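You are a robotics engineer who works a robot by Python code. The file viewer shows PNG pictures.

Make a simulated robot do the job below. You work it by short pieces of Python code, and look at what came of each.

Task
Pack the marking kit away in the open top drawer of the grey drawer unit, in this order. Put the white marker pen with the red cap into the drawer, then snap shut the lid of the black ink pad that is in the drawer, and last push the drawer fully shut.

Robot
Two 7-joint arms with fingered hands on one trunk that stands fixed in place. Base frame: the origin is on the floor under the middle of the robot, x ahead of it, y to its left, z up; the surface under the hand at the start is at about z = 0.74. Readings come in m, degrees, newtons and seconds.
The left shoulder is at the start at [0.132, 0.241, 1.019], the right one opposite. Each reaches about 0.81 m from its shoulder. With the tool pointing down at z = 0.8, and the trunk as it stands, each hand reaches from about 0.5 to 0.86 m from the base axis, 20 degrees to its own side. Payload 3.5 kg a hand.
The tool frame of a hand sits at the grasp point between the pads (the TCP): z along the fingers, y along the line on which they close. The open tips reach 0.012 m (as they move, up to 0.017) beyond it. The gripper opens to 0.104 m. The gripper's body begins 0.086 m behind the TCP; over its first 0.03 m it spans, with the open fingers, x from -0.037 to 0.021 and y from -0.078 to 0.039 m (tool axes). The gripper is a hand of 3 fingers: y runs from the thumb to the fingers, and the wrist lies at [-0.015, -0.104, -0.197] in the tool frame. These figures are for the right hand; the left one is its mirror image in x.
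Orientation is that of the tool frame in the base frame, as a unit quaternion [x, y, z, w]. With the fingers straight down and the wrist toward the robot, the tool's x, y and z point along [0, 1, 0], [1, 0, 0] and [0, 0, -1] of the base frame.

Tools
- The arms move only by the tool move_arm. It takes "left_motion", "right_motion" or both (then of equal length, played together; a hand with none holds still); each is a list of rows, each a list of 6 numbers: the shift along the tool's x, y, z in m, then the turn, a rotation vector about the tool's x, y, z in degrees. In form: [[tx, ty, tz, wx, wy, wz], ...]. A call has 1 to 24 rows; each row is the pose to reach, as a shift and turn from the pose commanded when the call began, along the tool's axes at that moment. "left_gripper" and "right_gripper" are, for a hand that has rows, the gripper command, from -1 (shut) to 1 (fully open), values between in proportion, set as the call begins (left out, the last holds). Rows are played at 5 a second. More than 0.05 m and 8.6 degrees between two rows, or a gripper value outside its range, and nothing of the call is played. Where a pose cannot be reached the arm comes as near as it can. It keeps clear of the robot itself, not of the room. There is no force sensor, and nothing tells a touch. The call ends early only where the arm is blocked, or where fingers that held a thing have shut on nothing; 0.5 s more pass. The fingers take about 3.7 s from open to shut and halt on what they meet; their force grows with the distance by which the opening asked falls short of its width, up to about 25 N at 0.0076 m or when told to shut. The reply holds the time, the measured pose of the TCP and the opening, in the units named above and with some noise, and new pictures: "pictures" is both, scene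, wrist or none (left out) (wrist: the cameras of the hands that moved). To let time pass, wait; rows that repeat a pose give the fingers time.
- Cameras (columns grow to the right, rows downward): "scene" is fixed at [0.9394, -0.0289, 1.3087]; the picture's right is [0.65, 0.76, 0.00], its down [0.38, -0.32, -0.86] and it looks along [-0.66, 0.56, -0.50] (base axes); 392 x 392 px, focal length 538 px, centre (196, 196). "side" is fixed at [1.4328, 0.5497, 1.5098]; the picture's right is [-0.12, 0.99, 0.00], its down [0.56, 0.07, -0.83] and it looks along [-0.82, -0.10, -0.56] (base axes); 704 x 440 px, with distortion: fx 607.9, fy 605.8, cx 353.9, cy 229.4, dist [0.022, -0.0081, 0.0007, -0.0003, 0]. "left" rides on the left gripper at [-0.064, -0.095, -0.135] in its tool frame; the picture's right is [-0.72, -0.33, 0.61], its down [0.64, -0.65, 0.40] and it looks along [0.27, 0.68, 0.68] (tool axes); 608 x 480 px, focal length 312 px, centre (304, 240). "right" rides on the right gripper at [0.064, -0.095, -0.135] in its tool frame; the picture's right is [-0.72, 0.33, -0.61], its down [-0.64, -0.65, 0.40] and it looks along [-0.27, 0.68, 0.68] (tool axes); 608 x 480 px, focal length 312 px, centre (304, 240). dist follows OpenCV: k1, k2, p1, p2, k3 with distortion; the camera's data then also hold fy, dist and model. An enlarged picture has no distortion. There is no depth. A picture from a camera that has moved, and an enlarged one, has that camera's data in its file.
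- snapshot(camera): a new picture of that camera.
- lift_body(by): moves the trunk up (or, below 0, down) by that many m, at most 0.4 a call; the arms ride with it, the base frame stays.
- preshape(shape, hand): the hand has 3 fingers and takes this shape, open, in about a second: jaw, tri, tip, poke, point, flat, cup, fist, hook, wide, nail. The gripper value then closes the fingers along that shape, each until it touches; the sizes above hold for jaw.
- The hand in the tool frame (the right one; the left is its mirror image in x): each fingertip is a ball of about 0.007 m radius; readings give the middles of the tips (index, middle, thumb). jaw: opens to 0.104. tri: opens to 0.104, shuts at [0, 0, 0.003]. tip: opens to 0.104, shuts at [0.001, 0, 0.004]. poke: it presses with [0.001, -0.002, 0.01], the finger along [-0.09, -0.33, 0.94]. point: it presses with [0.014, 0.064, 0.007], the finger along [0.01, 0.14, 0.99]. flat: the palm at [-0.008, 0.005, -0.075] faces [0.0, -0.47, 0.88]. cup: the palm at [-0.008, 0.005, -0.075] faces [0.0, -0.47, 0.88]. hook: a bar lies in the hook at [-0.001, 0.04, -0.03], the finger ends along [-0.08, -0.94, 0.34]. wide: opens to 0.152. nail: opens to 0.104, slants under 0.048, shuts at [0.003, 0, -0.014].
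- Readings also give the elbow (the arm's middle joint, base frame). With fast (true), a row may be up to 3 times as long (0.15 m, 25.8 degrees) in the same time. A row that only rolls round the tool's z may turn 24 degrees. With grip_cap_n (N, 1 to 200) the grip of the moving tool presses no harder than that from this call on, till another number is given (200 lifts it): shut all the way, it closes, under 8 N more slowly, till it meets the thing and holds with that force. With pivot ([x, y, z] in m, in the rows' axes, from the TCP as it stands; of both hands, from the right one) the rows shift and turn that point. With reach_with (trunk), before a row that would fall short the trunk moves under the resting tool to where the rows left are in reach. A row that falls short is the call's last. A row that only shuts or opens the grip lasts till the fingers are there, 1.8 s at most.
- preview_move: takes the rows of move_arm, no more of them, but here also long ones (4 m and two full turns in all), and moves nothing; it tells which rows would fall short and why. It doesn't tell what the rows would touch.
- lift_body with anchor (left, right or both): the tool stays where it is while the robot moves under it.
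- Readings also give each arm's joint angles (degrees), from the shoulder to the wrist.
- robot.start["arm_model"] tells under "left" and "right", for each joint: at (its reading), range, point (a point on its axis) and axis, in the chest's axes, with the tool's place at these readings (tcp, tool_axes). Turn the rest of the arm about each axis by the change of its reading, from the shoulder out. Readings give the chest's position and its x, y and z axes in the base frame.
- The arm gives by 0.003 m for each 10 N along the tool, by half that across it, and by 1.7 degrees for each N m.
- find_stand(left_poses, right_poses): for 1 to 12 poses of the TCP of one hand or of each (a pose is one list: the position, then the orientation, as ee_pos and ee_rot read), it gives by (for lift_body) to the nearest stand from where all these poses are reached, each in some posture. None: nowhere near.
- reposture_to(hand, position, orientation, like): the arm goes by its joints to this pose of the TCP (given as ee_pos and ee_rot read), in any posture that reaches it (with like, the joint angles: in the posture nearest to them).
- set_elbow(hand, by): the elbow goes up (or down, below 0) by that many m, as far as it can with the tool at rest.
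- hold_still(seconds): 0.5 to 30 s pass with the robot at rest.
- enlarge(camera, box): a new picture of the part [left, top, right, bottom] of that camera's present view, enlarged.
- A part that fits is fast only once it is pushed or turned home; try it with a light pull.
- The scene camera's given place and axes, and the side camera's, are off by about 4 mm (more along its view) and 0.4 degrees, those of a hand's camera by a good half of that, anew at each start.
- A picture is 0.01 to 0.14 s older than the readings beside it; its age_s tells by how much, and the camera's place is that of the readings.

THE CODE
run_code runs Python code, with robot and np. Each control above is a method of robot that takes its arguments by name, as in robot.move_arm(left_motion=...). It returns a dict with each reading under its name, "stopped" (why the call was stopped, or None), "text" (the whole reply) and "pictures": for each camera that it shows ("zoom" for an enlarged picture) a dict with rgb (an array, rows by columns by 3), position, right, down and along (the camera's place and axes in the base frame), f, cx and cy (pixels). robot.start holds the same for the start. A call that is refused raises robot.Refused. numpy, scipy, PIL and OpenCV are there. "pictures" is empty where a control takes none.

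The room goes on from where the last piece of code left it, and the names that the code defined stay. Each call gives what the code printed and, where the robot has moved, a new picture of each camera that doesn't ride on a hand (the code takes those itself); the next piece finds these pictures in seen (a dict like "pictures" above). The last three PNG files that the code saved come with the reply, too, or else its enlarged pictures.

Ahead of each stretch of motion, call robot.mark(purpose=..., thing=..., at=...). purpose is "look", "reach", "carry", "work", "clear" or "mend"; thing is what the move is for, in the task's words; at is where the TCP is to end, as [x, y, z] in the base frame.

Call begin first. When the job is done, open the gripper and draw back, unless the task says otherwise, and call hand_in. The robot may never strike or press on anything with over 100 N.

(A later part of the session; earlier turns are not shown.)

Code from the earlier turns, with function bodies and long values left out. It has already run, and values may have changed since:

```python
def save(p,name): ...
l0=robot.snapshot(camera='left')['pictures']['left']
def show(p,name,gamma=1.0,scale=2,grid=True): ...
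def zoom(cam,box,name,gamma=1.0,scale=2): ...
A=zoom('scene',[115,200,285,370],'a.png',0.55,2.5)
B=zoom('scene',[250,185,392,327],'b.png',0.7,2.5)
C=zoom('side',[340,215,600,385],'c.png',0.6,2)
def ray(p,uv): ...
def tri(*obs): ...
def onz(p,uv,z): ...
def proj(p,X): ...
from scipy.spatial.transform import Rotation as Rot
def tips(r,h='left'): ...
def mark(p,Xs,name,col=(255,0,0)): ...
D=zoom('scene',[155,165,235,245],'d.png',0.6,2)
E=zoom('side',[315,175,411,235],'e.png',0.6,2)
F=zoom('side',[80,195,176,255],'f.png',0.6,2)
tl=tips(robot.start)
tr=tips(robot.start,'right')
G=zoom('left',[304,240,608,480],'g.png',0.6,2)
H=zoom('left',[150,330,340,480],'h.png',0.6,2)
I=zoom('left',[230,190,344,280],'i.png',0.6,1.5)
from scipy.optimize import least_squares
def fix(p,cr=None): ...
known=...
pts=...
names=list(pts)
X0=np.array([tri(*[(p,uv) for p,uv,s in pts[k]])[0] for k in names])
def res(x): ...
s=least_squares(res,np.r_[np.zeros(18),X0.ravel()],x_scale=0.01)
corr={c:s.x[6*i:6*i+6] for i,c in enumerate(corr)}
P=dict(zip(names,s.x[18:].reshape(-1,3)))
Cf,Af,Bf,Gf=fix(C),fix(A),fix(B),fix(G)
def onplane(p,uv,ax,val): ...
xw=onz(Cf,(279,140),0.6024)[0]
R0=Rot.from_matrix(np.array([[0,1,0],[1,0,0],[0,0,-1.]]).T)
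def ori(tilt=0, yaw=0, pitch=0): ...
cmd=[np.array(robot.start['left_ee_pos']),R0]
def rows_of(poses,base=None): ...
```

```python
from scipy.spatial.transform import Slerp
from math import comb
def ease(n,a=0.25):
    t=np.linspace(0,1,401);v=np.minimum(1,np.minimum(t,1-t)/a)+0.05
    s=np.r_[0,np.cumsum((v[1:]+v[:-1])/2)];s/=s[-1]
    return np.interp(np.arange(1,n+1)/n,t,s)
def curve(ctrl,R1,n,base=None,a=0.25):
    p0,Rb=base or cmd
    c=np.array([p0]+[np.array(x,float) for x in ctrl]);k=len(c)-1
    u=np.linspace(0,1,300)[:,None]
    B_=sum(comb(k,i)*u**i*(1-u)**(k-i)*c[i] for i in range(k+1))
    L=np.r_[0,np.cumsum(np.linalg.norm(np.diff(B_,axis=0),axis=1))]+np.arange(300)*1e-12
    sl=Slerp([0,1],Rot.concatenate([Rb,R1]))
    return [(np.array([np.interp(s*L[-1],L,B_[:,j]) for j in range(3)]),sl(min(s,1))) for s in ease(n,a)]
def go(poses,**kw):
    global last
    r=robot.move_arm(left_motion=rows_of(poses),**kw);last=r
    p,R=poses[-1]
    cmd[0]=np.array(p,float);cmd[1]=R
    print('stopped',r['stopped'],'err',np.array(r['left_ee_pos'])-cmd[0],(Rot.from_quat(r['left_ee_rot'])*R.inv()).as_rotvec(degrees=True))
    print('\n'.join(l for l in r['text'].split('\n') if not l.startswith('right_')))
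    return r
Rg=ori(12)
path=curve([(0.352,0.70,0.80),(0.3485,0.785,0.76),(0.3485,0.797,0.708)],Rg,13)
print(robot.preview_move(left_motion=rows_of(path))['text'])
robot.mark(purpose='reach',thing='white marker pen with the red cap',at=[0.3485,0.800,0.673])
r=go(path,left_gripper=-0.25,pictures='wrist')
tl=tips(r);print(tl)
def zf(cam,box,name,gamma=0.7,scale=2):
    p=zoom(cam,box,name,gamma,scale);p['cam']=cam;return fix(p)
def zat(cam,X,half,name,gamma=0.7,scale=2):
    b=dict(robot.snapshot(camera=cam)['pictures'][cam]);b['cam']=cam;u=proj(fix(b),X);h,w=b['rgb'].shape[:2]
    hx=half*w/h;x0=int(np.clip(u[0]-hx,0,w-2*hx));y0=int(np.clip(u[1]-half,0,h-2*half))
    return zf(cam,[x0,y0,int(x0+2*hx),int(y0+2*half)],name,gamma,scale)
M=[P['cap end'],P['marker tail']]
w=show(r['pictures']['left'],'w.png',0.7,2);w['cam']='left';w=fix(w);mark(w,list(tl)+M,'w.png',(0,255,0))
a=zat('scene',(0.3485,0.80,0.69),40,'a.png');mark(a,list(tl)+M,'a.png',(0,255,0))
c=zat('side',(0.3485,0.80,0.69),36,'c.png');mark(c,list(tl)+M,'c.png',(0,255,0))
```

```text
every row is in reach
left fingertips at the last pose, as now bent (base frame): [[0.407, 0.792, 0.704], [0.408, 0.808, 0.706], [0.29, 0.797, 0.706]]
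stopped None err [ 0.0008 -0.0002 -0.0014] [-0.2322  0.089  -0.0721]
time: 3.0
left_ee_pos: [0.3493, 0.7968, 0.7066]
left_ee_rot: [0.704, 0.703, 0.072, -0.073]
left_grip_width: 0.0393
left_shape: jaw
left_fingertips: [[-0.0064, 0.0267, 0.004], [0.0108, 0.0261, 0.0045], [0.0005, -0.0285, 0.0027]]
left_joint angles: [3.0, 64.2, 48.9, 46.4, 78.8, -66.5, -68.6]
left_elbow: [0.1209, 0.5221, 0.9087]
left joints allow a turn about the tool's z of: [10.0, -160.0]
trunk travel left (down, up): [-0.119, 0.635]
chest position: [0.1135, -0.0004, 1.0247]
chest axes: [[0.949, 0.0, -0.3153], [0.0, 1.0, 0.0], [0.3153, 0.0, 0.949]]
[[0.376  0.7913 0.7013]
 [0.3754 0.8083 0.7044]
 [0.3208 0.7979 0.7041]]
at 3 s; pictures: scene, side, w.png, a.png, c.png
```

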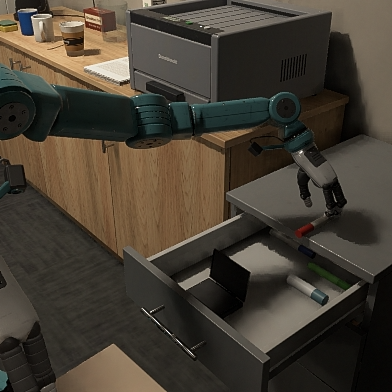

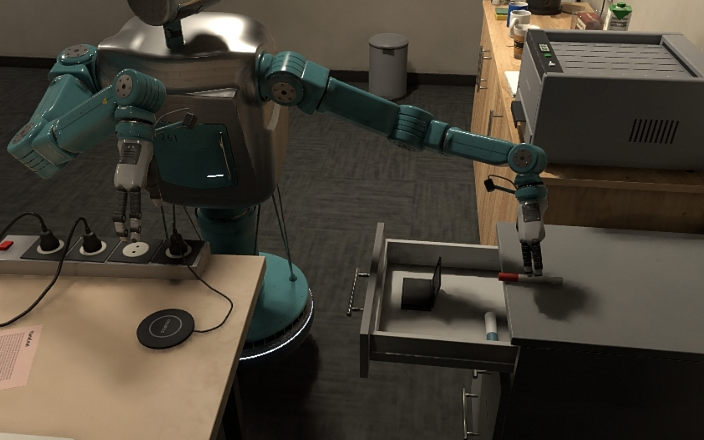

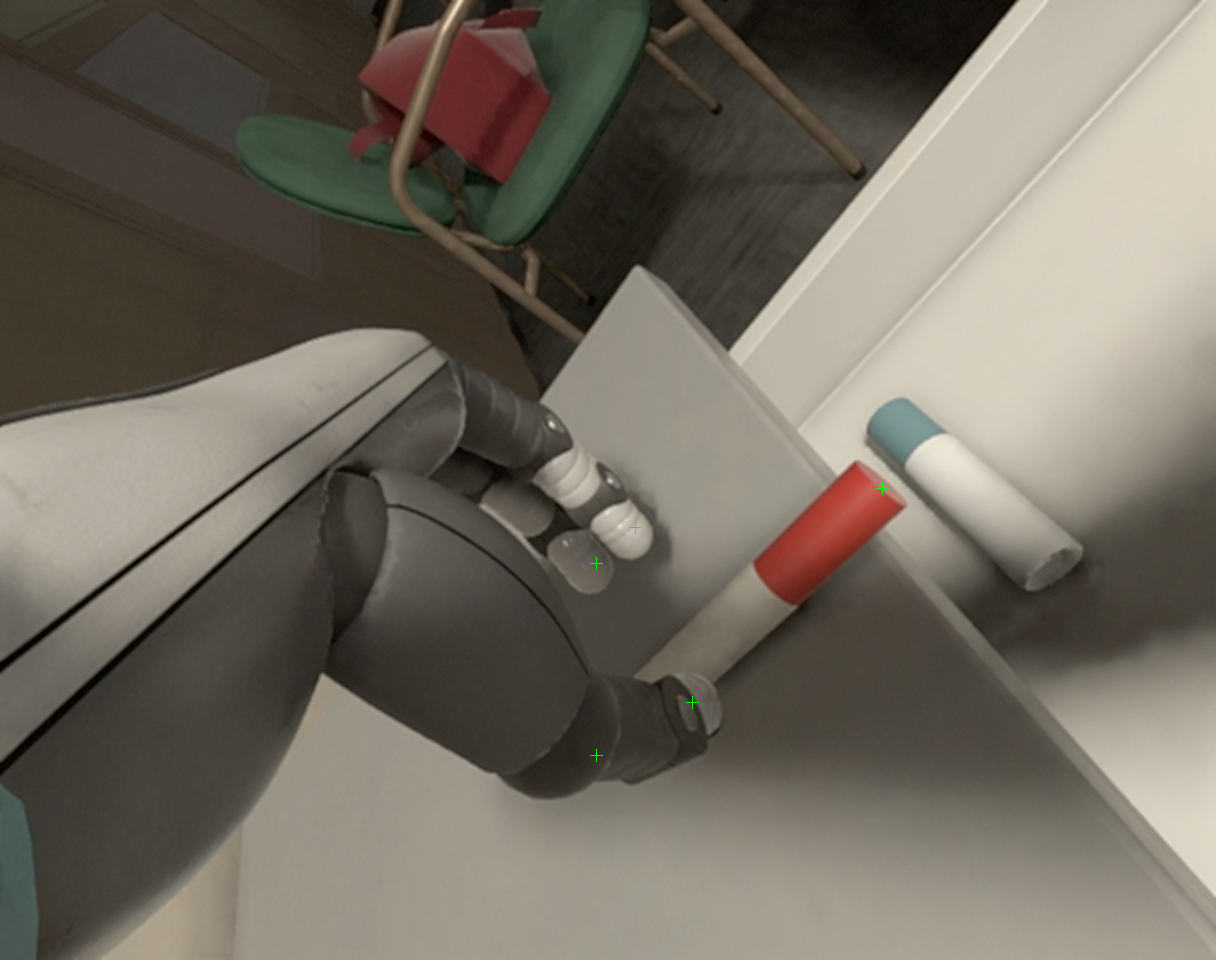

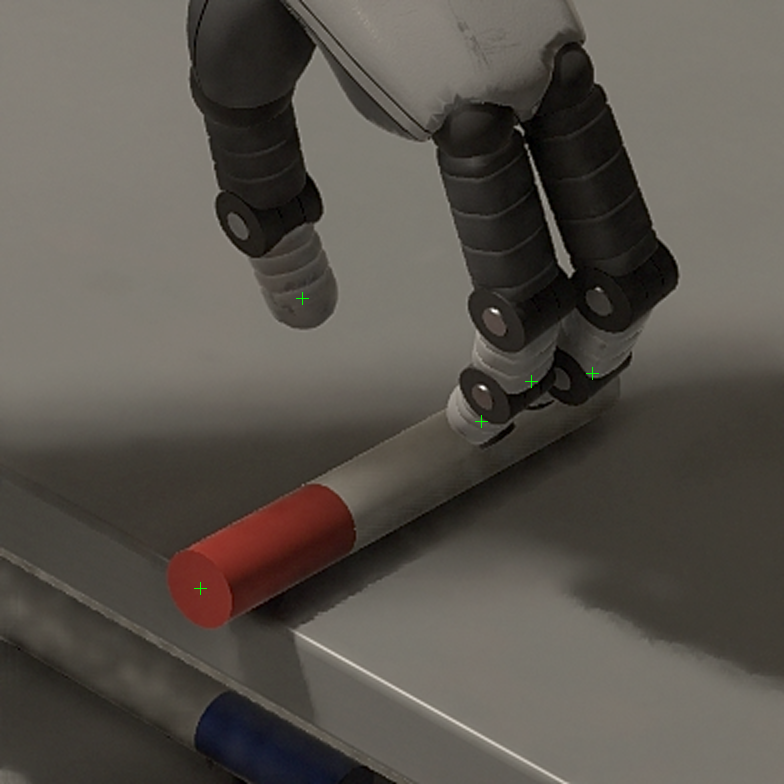

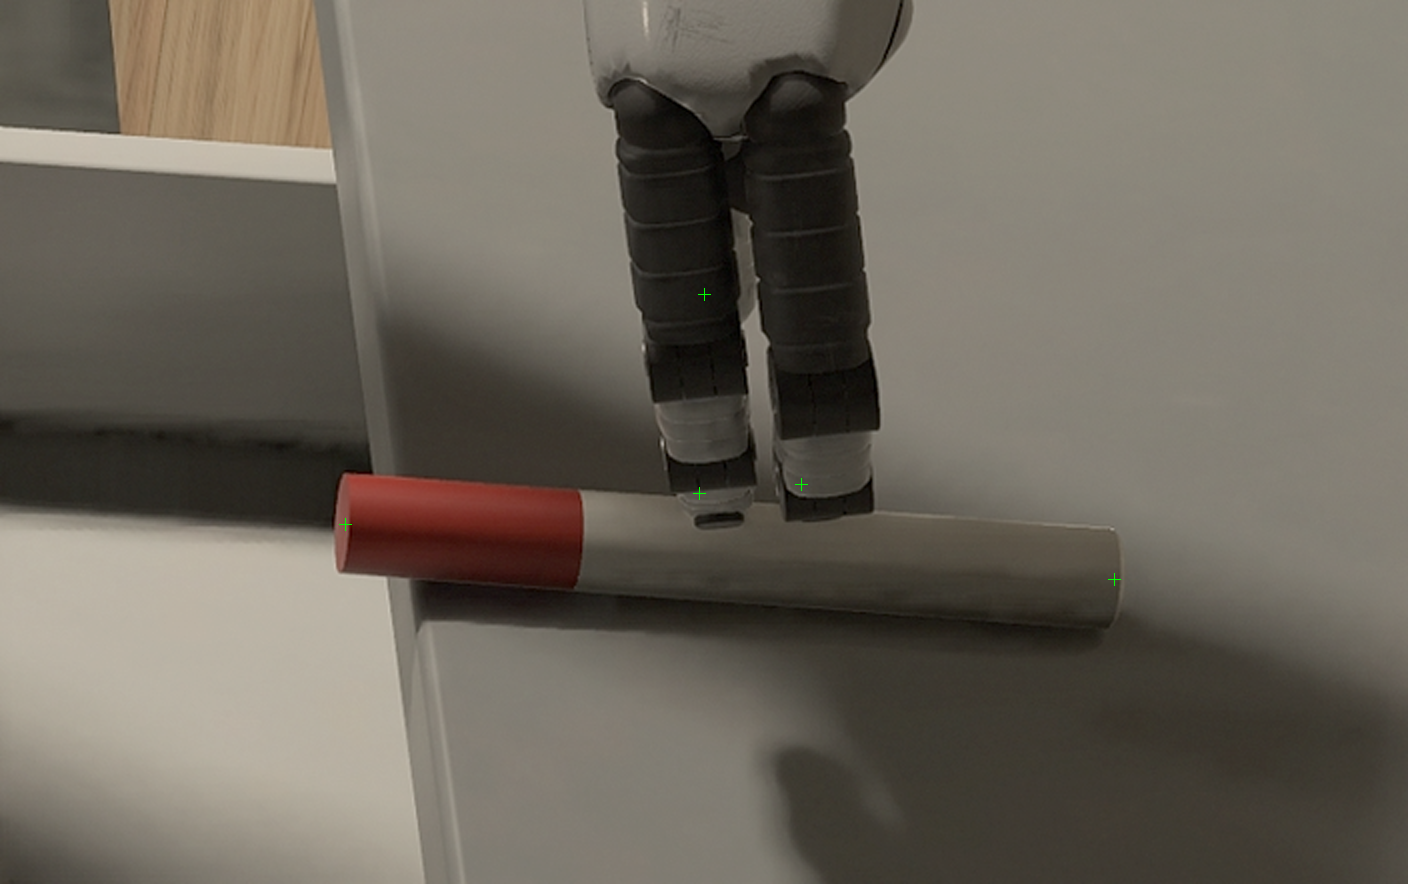

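```python
r=go(curve([(0.3485,0.800,0.6725)],Rg,5))
r=go([(cmd[0],cmd[1])],left_gripper=-1,grip_cap_n=10,pictures='wrist')
def views(r,X,half=40,extra=[],g=0.7):
    tl=tips(r);print(tl)
    w=show(robot.snapshot(camera='left')['pictures']['left'],'w.png',g,2);w['cam']='left';w=fix(w);mark(w,list(tl)+extra,'w.png',(0,255,0))
    a=zat('scene',X,half,'a.png',g);mark(a,list(tl)+extra,'a.png',(0,255,0))
    c=zat('side',X,int(half*0.9),'c.png',g);mark(c,list(tl)+extra,'c.png',(0,255,0))
    return w,a,c
w,a,c=views(r,(0.3485,0.80,0.68),40,M)
```

```text
stopped None err [-0.0001  0.0004  0.0013] [-0.2322  0.089  -0.0721]
time: 4.3
left_ee_pos: [0.3484, 0.8004, 0.6738]
left_ee_rot: [0.704, 0.703, 0.072, -0.073]
left_grip_width: 0.0393
left_shape: jaw
left_fingertips: [[-0.0064, 0.0267, 0.004], [0.0108, 0.0261, 0.0045], [0.0005, -0.0285, 0.0027]]
left_joint angles: [10.5, 63.4, 42.4, 38.4, 79.4, -63.3, -74.9]
left_elbow: [0.1336, 0.52, 0.9002]
left joints allow a turn about the tool's z of: [0.0, -150.0]
trunk travel left (down, up): [-0.119, 0.635]
chest position: [0.1134, -0.0007, 1.0248]
chest axes: [[0.949, 0.0001, -0.3151], [0.0, 1.0, 0.0003], [0.3151, -0.0003, 0.949]]
stopped None err [-0.0002  0.0007  0.0016] [-0.1432  0.1782 -0.1443]
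time: 6.4
left_ee_pos: [0.3483, 0.8007, 0.6741]
left_ee_rot: [0.704, 0.702, 0.072, -0.074]
left_grip_width: 0.0093
left_shape: jaw
left_fingertips: [[-0.0057, 0.0124, 0.005], [0.0121, 0.0098, 0.004], [0.0, -0.016, 0.0026]]
left_joint angles: [10.3, 63.5, 42.4, 38.6, 79.4, -63.3, -74.7]
left_elbow: [0.1336, 0.52, 0.9002]
left joints allow a turn about the tool's z of: [0.0, -150.0]
trunk travel left (down, up): [-0.119, 0.635]
chest position: [0.1134, -0.0007, 1.0247]
chest axes: [[0.949, 0.0001, -0.3152], [0.0, 1.0, 0.0003], [0.3152, -0.0003, 0.949]]
[[0.3607 0.7961 0.668 ]
 [0.3581 0.8133 0.6726]
 [0.3323 0.8013 0.6716]]
at 6 s; pictures: scene, side, w.png, a.png, c.png
```

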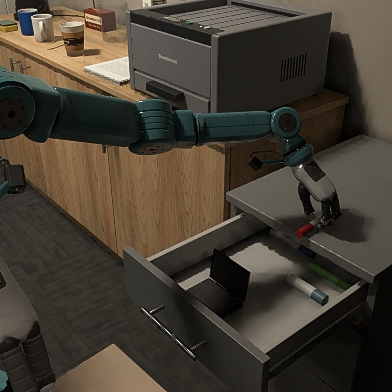

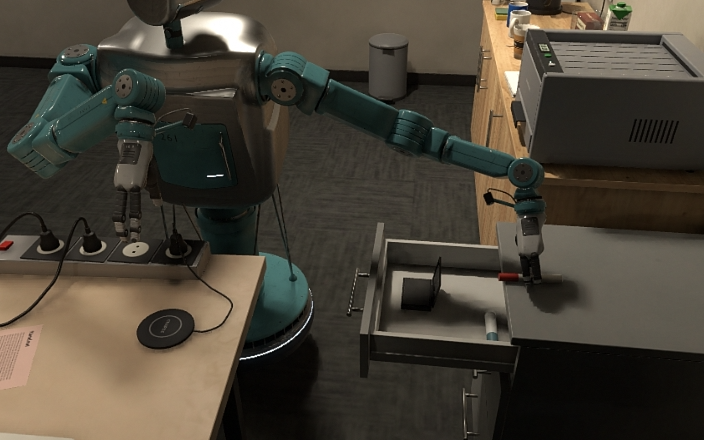

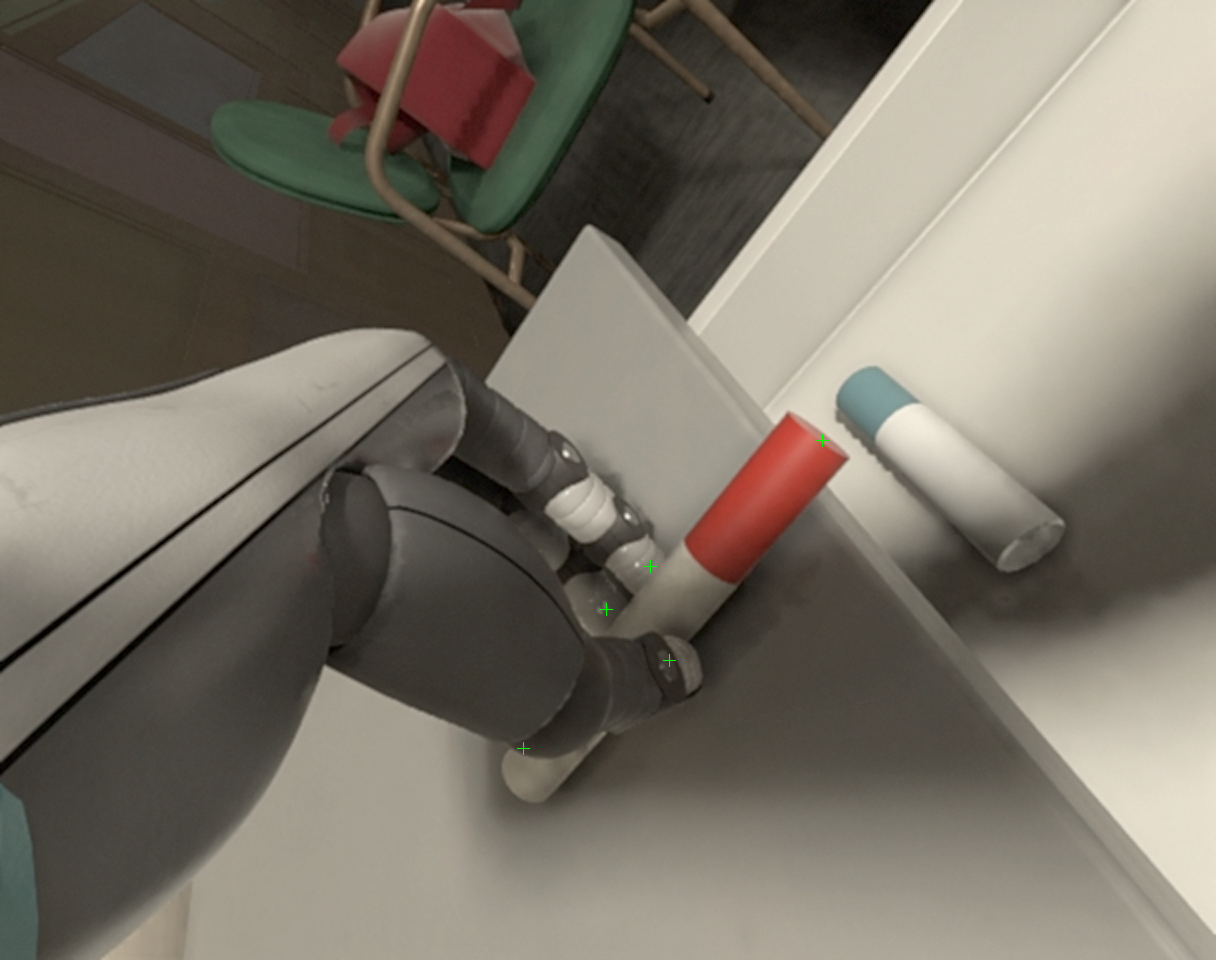

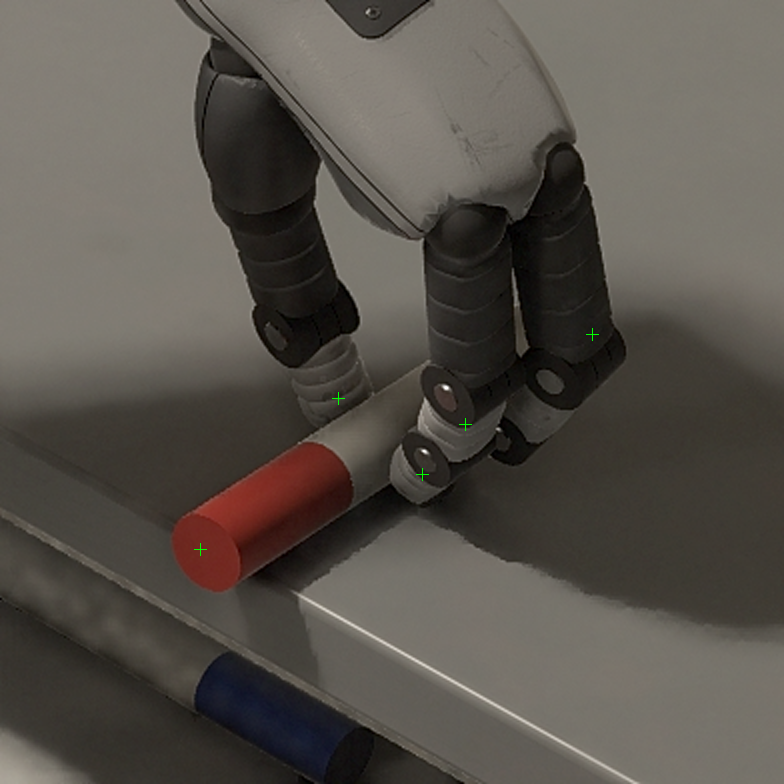

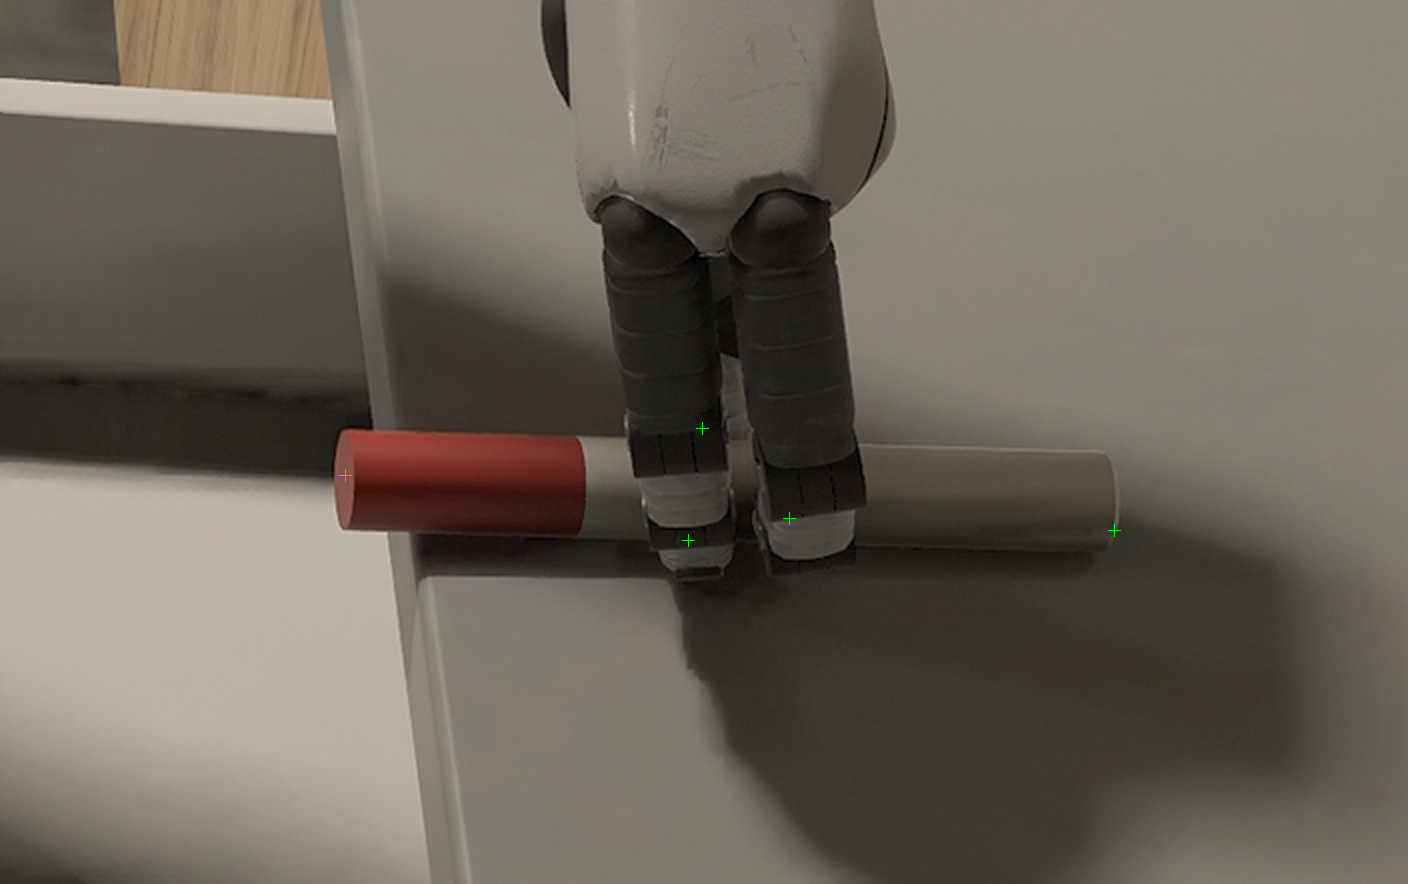

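```python
robot.mark(purpose='carry',thing='white marker pen with the red cap',at=[0.412,0.615,0.552])
r=go(curve([(0.3485,0.800,0.690),(0.350,0.792,0.700)],Rg,4))
w,a,c=views(r,(0.3485,0.795,0.69),40,[])
```

```text
stopped None err [ 0.0004 -0.0001  0.0003] [-0.1432  0.1782 -0.1443]
time: 7.5
left_ee_pos: [0.3504, 0.7919, 0.7003]
left_ee_rot: [0.704, 0.702, 0.072, -0.074]
left_grip_width: 0.0085
left_shape: jaw
left_fingertips: [[-0.0063, 0.0108, 0.0039], [0.0117, 0.0094, 0.005], [0.0, -0.016, 0.0026]]
left_joint angles: [2.2, 62.6, 49.1, 48.8, 77.9, -65.8, -67.3]
left_elbow: [0.1188, 0.5183, 0.9005]
left joints allow a turn about the tool's z of: [10.0, -160.0]
trunk travel left (down, up): [-0.119, 0.635]
chest position: [0.1135, -0.0004, 1.0247]
chest axes: [[0.949, 0.0, -0.3153], [0.0, 1.0, 0.0], [0.3153, 0.0, 0.949]]
[[0.3612 0.7865 0.6952]
 [0.3598 0.8044 0.6978]
 [0.3344 0.7925 0.6978]]
at 8 s; pictures: scene, side, w.png, a.png, c.png
```

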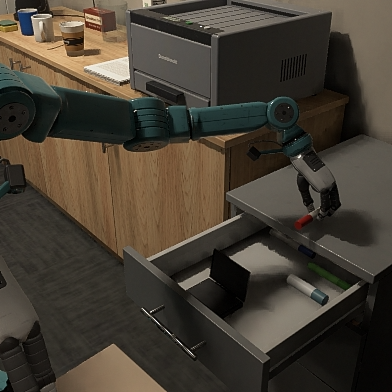

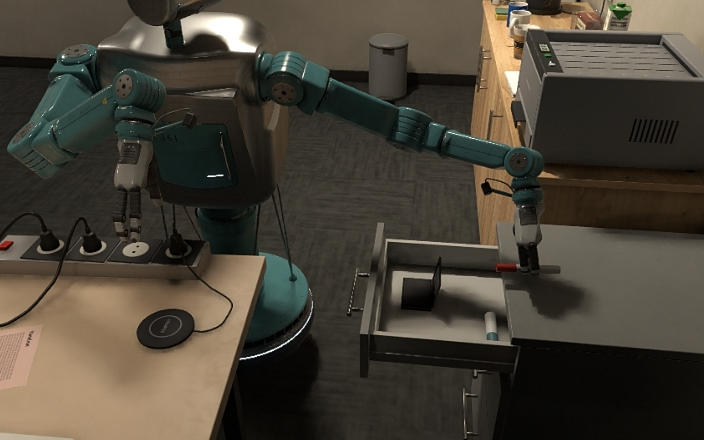

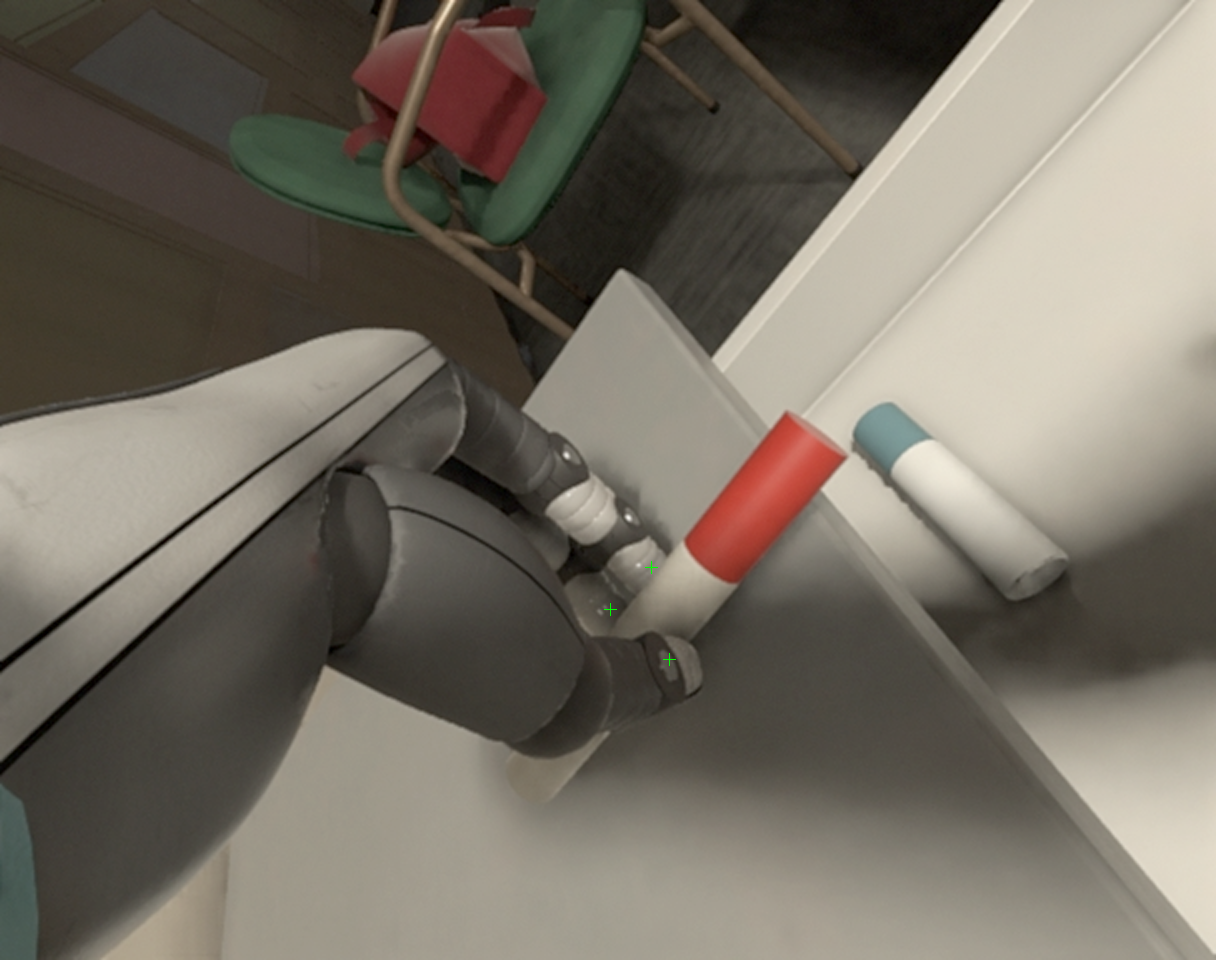

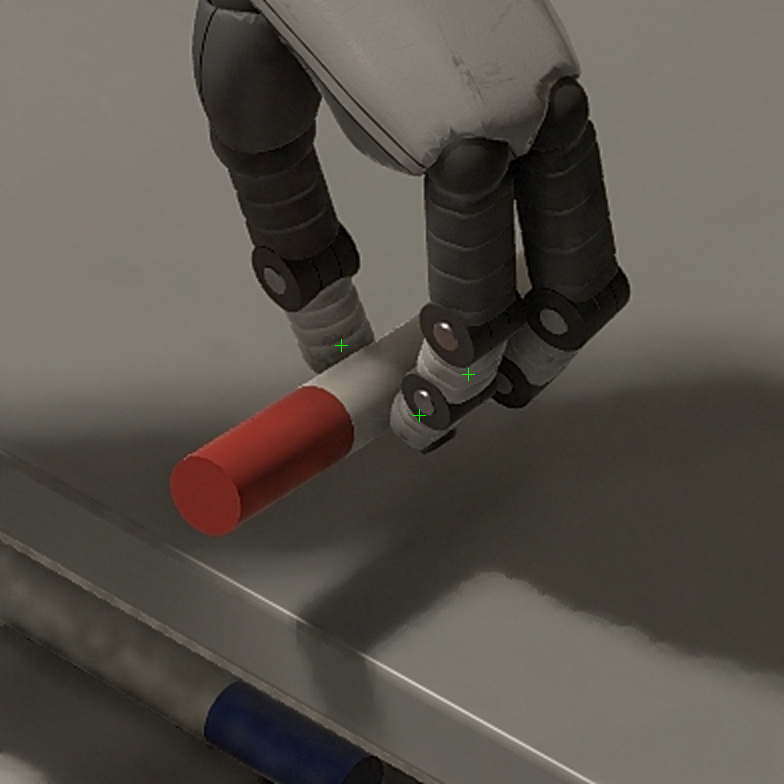

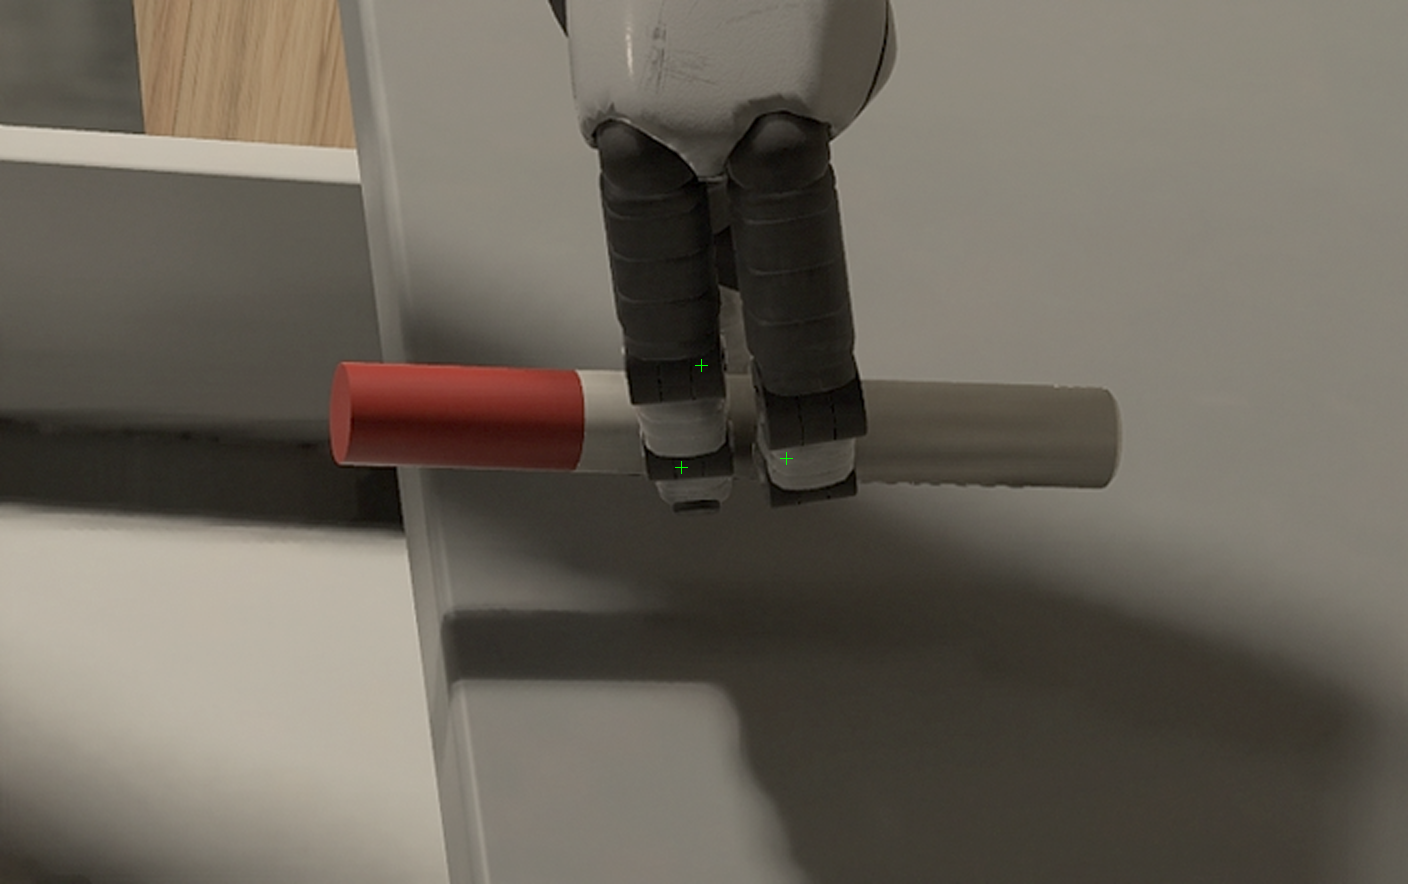

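```python
path=curve([(0.385,0.66,0.72),(0.412,0.60,0.71),(0.412,0.61,0.64),(0.412,0.61,0.5532)],Rg,17,a=0.35)
for p,R in path: print(p, 'tail y %.3f bottom %.3f'%(p[1]+0.071,p[2]-0.016))
pv=robot.preview_move(left_motion=rows_of(path))['text'];print(pv)
assert all(p[1]+0.071<0.738 or p[2]-0.016>0.672 for p,R in path) and pv.startswith('every')
r=go(path)
w,a,c=views(r,(0.40,0.60,0.56),50,[])
```

```text
[0.3509 0.7886 0.7005] tail y 0.860 bottom 0.685
[0.3529 0.781  0.7016] tail y 0.852 bottom 0.686
[0.3562 0.7692 0.7032] tail y 0.840 bottom 0.687
[0.3607 0.7532 0.7051] tail y 0.824 bottom 0.689
[0.3665 0.7329 0.707 ] tail y 0.804 bottom 0.691
[0.374  0.7085 0.708 ] tail y 0.779 bottom 0.692
[0.3824 0.6823 0.7067] tail y 0.753 bottom 0.691
[0.3912 0.6568 0.7013] tail y 0.728 bottom 0.685
[0.3998 0.6341 0.6885] tail y 0.705 bottom 0.672
[0.4063 0.6189 0.6667] tail y 0.690 bottom 0.651
[0.4098 0.612  0.6404] tail y 0.683 bottom 0.624
[0.4113 0.6099 0.6149] tail y 0.681 bottom 0.599
[0.4118 0.6097 0.5938] tail y 0.681 bottom 0.578
[0.412  0.6098 0.577 ] tail y 0.681 bottom 0.561
[0.412  0.6099 0.5647] tail y 0.681 bottom 0.549
[0.412  0.61   0.5567] tail y 0.681 bottom 0.541
[0.412  0.61   0.5532] tail y 0.681 bottom 0.537
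every row is in reach
left fingertips at the last pose, as now bent (base frame): [[0.424, 0.605, 0.548], [0.422, 0.623, 0.552], [0.397, 0.611, 0.55]]
stopped None err [ 0.002  -0.0018  0.    ] [-0.0626 -0.0806 -0.0085]
time: 11.3
left_ee_pos: [0.414, 0.6082, 0.5532]
left_ee_rot: [0.703, 0.703, 0.074, -0.073]
left_grip_width: 0.0083
left_shape: jaw
left_fingertips: [[-0.0063, 0.0108, 0.0039], [0.0112, 0.0094, 0.0053], [0.0, -0.016, 0.0026]]
left_joint angles: [-3.1, 39.4, 29.2, 83.4, 54.3, -45.6, -35.5]
left_elbow: [0.0734, 0.4429, 0.8016]
left joints allow a turn about the tool's z of: [90.0, -190.0]
trunk travel left (down, up): [-0.119, 0.635]
chest position: [0.1134, -0.0004, 1.0249]
chest axes: [[0.9491, 0.0, -0.3151], [0.0, 1.0, 0.0], [0.3151, 0.0, 0.9491]]
[[0.4248 0.6028 0.5481]
 [0.4234 0.6203 0.5503]
 [0.398  0.6087 0.5506]]
at 11 s; pictures: scene, side, w.png, a.png, c.png
```

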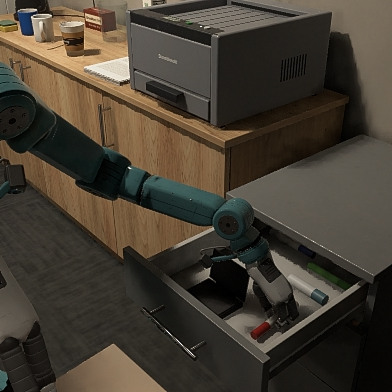

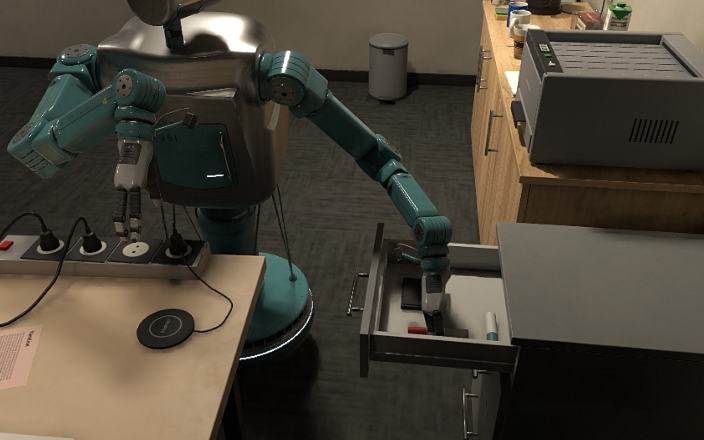

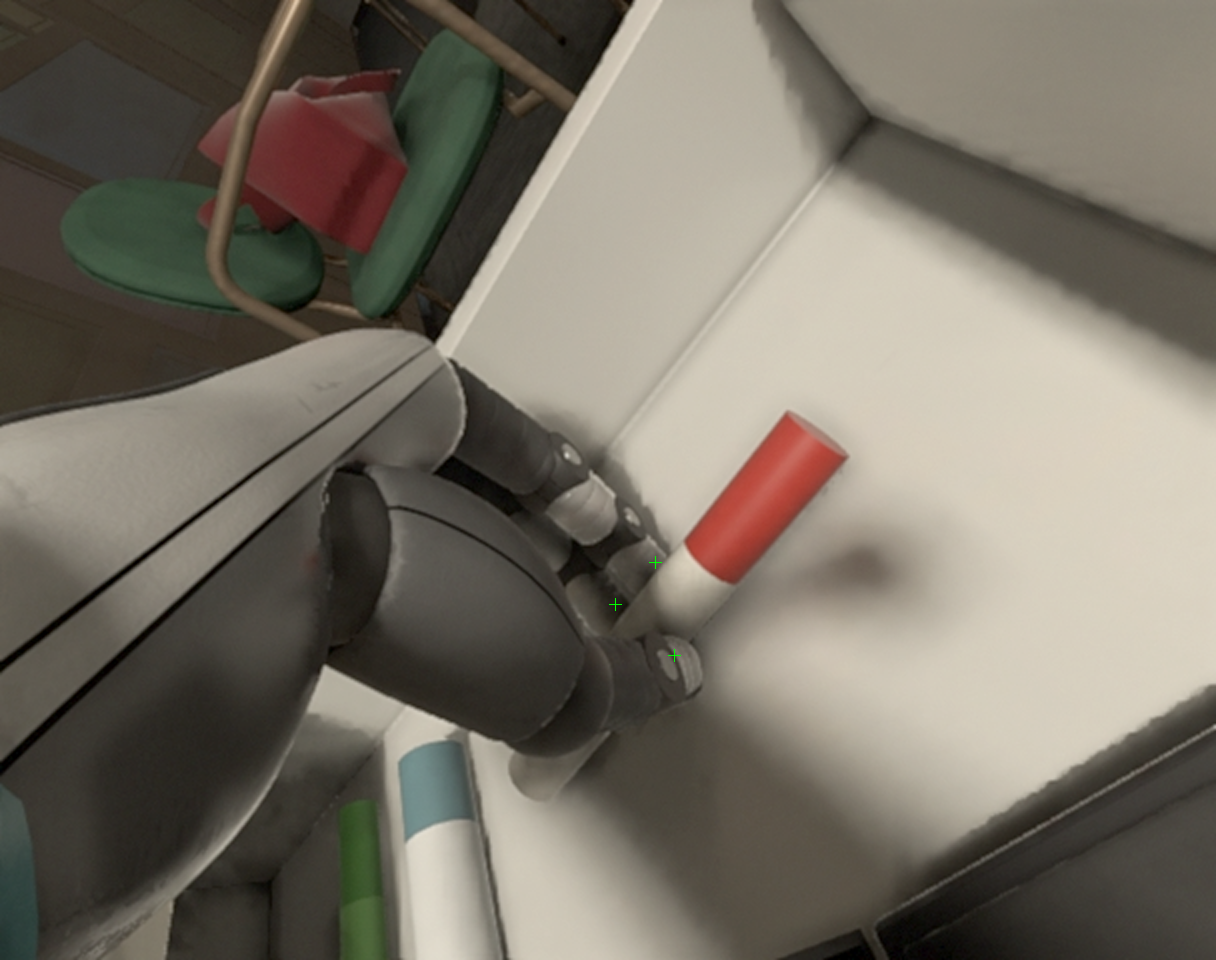

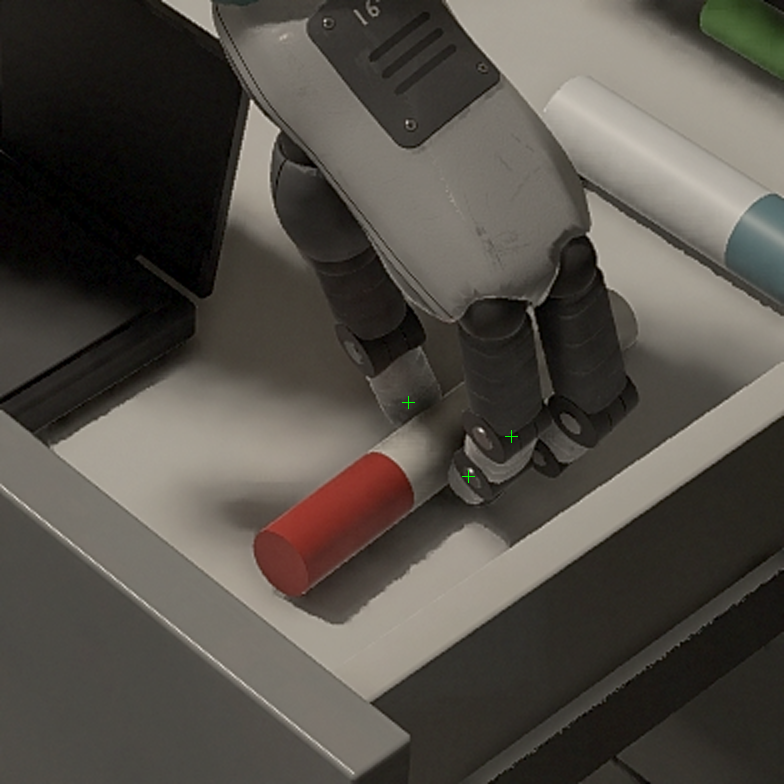

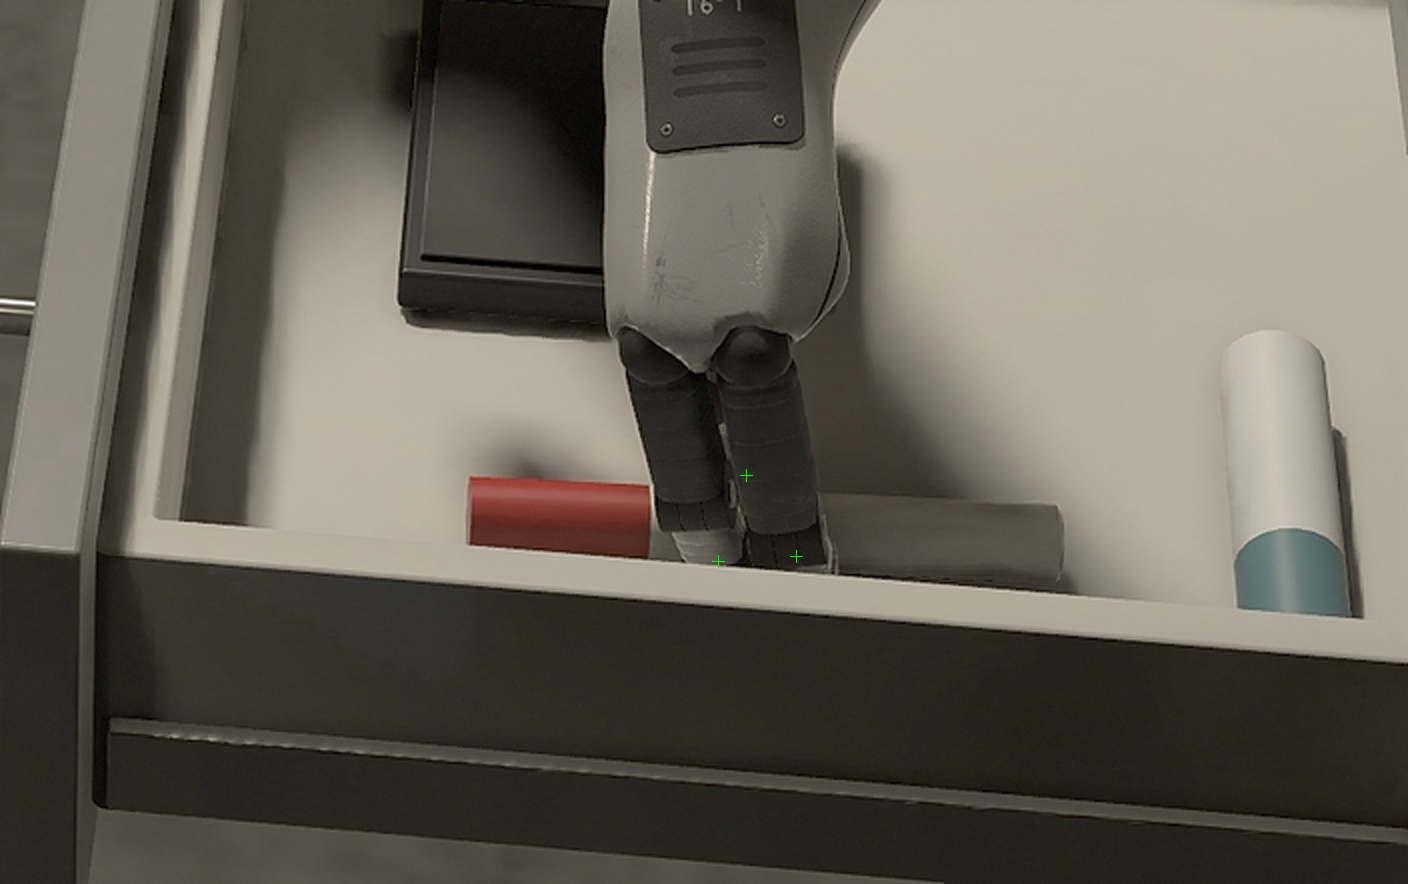

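```python
print('floor corner',onplane(w,(873,118),0,0.484),onplane(w,(873,118),1,0.480))
print('pad',tri((w,(877,928)),(a,(188,296))), 'lid thick',onplane(a,(199,296),0,0.333),onplane(a,(211,294),0,0.333))
r=go([(np.array([0.412,0.61,0.5512]),Rg)])
robot.mark(purpose='clear',thing='white marker pen with the red cap',at=[0.412,0.61,0.5512])
r=go([(cmd[0],cmd[1])],left_gripper=-0.35)
robot.mark(purpose='reach',thing='lid of the black ink pad',at=[0.279,0.648,0.612])
path=curve([(0.412,0.61,0.61),(0.412,0.66,0.635),(0.34,0.66,0.63),(0.279,0.648,0.612)],R0,11)
for p,R in path: print(p)
pv=robot.preview_move(left_motion=rows_of(path))['text'];print(pv)
assert pv.startswith('every') and r['left_grip_width']>0.028
r=go(path)
r=robot.preshape(shape='poke',hand='left');print(r['text'])
w,a,c=views(r,(0.31,0.60,0.59),55,[],0.55)
```

```text
floor corner [0.484  0.4796 0.5364] [0.4826 0.48   0.5376]
pad (array([0.3322, 0.5937, 0.5511]), [0.0004, 0.0004]) lid thick [0.333  0.5967 0.5496] [0.333  0.6013 0.5477]
stopped None err [ 0.0023 -0.0003  0.0001] [ 0.018  -0.1612 -0.0169]
time: 11.7
left_ee_pos: [0.4143, 0.6097, 0.5513]
left_ee_rot: [0.703, 0.703, 0.075, -0.073]
left_grip_width: 0.0083
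left_shape: jaw
left_fingertips: [[-0.0063, 0.0108, 0.0039], [0.0112, 0.0094, 0.0053], [0.0, -0.016, 0.0026]]
left_joint angles: [-3.2, 39.2, 29.1, 83.3, 54.2, -45.4, -35.5]
left_elbow: [0.0736, 0.4429, 0.8023]
left joints allow a turn about the tool's z of: [90.0, -190.0]
trunk travel left (down, up): [-0.119, 0.635]
chest position: [0.1133, -0.0005, 1.0249]
chest axes: [[0.9491, 0.0, -0.315], [0.0, 1.0, 0.0001], [0.315, -0.0001, 0.9491]]
stopped None err [ 0.0023 -0.0004 -0.0002] [ 0.018  -0.1612 -0.0169]
time: 13.4
left_ee_pos: [0.4143, 0.6096, 0.551]
left_ee_rot: [0.703, 0.703, 0.075, -0.073]
left_grip_width: 0.0319
left_shape: jaw
left_fingertips: [[-0.0061, 0.0241, 0.004], [0.011, 0.0238, 0.0042], [-0.0001, -0.0248, 0.0024]]
left_joint angles: [-3.2, 39.2, 29.1, 83.3, 54.3, -45.4, -35.6]
left_elbow: [0.0736, 0.4429, 0.8023]
left joints allow a turn about the tool's z of: [90.0, -190.0]
trunk travel left (down, up): [-0.119, 0.635]
chest position: [0.1134, -0.0004, 1.0249]
chest axes: [[0.9491, 0.0, -0.3151], [0.0, 1.0, 0.0], [0.3151, 0.0, 0.9491]]
[0.412  0.6102 0.5564]
[0.4118 0.6119 0.5697]
[0.41   0.6188 0.5899]
[0.4026 0.6309 0.6087]
[0.3865 0.6432 0.6205]
[0.3646 0.6507 0.6248]
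[0.3411 0.6536 0.6243]
[0.3176 0.6532 0.6211]
[0.2968 0.651  0.6168]
[0.284  0.6489 0.6134]
[0.279 0.648 0.612]
every row is in reach
left fingertips at the last pose, as now bent (base frame): [[0.304, 0.642, 0.608], [0.304, 0.659, 0.608], [0.255, 0.648, 0.609]]
stopped None err [ 0.0002 -0.0006 -0.001 ] [ 0.1621 -0.1621 -0.1621]
time: 16.1
left_ee_pos: [0.2792, 0.6474, 0.611]
left_ee_rot: [0.708, 0.706, 0.002, 0.0]
left_grip_width: 0.0316
left_shape: jaw
left_fingertips: [[-0.0061, 0.0241, 0.004], [0.011, 0.0238, 0.0042], [-0.0001, -0.0248, 0.0024]]
left_joint angles: [-21.5, 37.8, 56.3, 82.7, 82.2, -63.6, -54.9]
left_elbow: [-0.0005, 0.4432, 0.838]
left joints allow a turn about the tool's z of: [120.0, -250.0]
trunk travel left (down, up): [-0.119, 0.635]
chest position: [0.1134, -0.0004, 1.0249]
chest axes: [[0.9491, 0.0, -0.3151], [0.0, 1.0, 0.0], [0.3151, 0.0, 0.9491]]
time: 17.7
left_ee_pos: [0.2793, 0.6474, 0.611]
left_ee_rot: [0.708, 0.706, 0.002, 0.0]
left_grip_width: 0.0
left_shape: poke
left_fingertips: [[-0.0004, 0.0058, 0.0049], [0.0095, -0.0039, -0.0411], [-0.0102, 0.0009, -0.0387]]
left_joint angles: [-21.5, 37.8, 56.3, 82.7, 82.2, -63.6, -54.9]
left_elbow: [-0.0005, 0.4432, 0.838]
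right_ee_pos: [0.5638, 0.064, 0.9084]
right_ee_rot: [0.707, 0.708, 0.0, 0.0]
right_grip_width: 0.1037
right_shape: jaw
right_fingertips: [[0.0055, 0.0576, 0.0023], [-0.0113, 0.0591, 0.0041], [-0.0008, -0.0583, 0.0015]]
right_joint angles: [95.4, -4.7, -59.3, 91.7, 34.7, -113.9, 69.1]
right_elbow: [0.4264, -0.1919, 0.9666]
trunk travel left (down, up): [-0.119, 0.635]
chest position: [0.1134, -0.0004, 1.0249]
chest axes: [[0.9491, 0.0, -0.3151], [0.0, 1.0, 0.0], [0.3151, 0.0, 0.9491]]
[[0.2851 0.647  0.6061]
 [0.2753 0.6568 0.6521]
 [0.2801 0.6371 0.6497]]
at 18 s; pictures: scene, side, w.png, a.png, c.png
```

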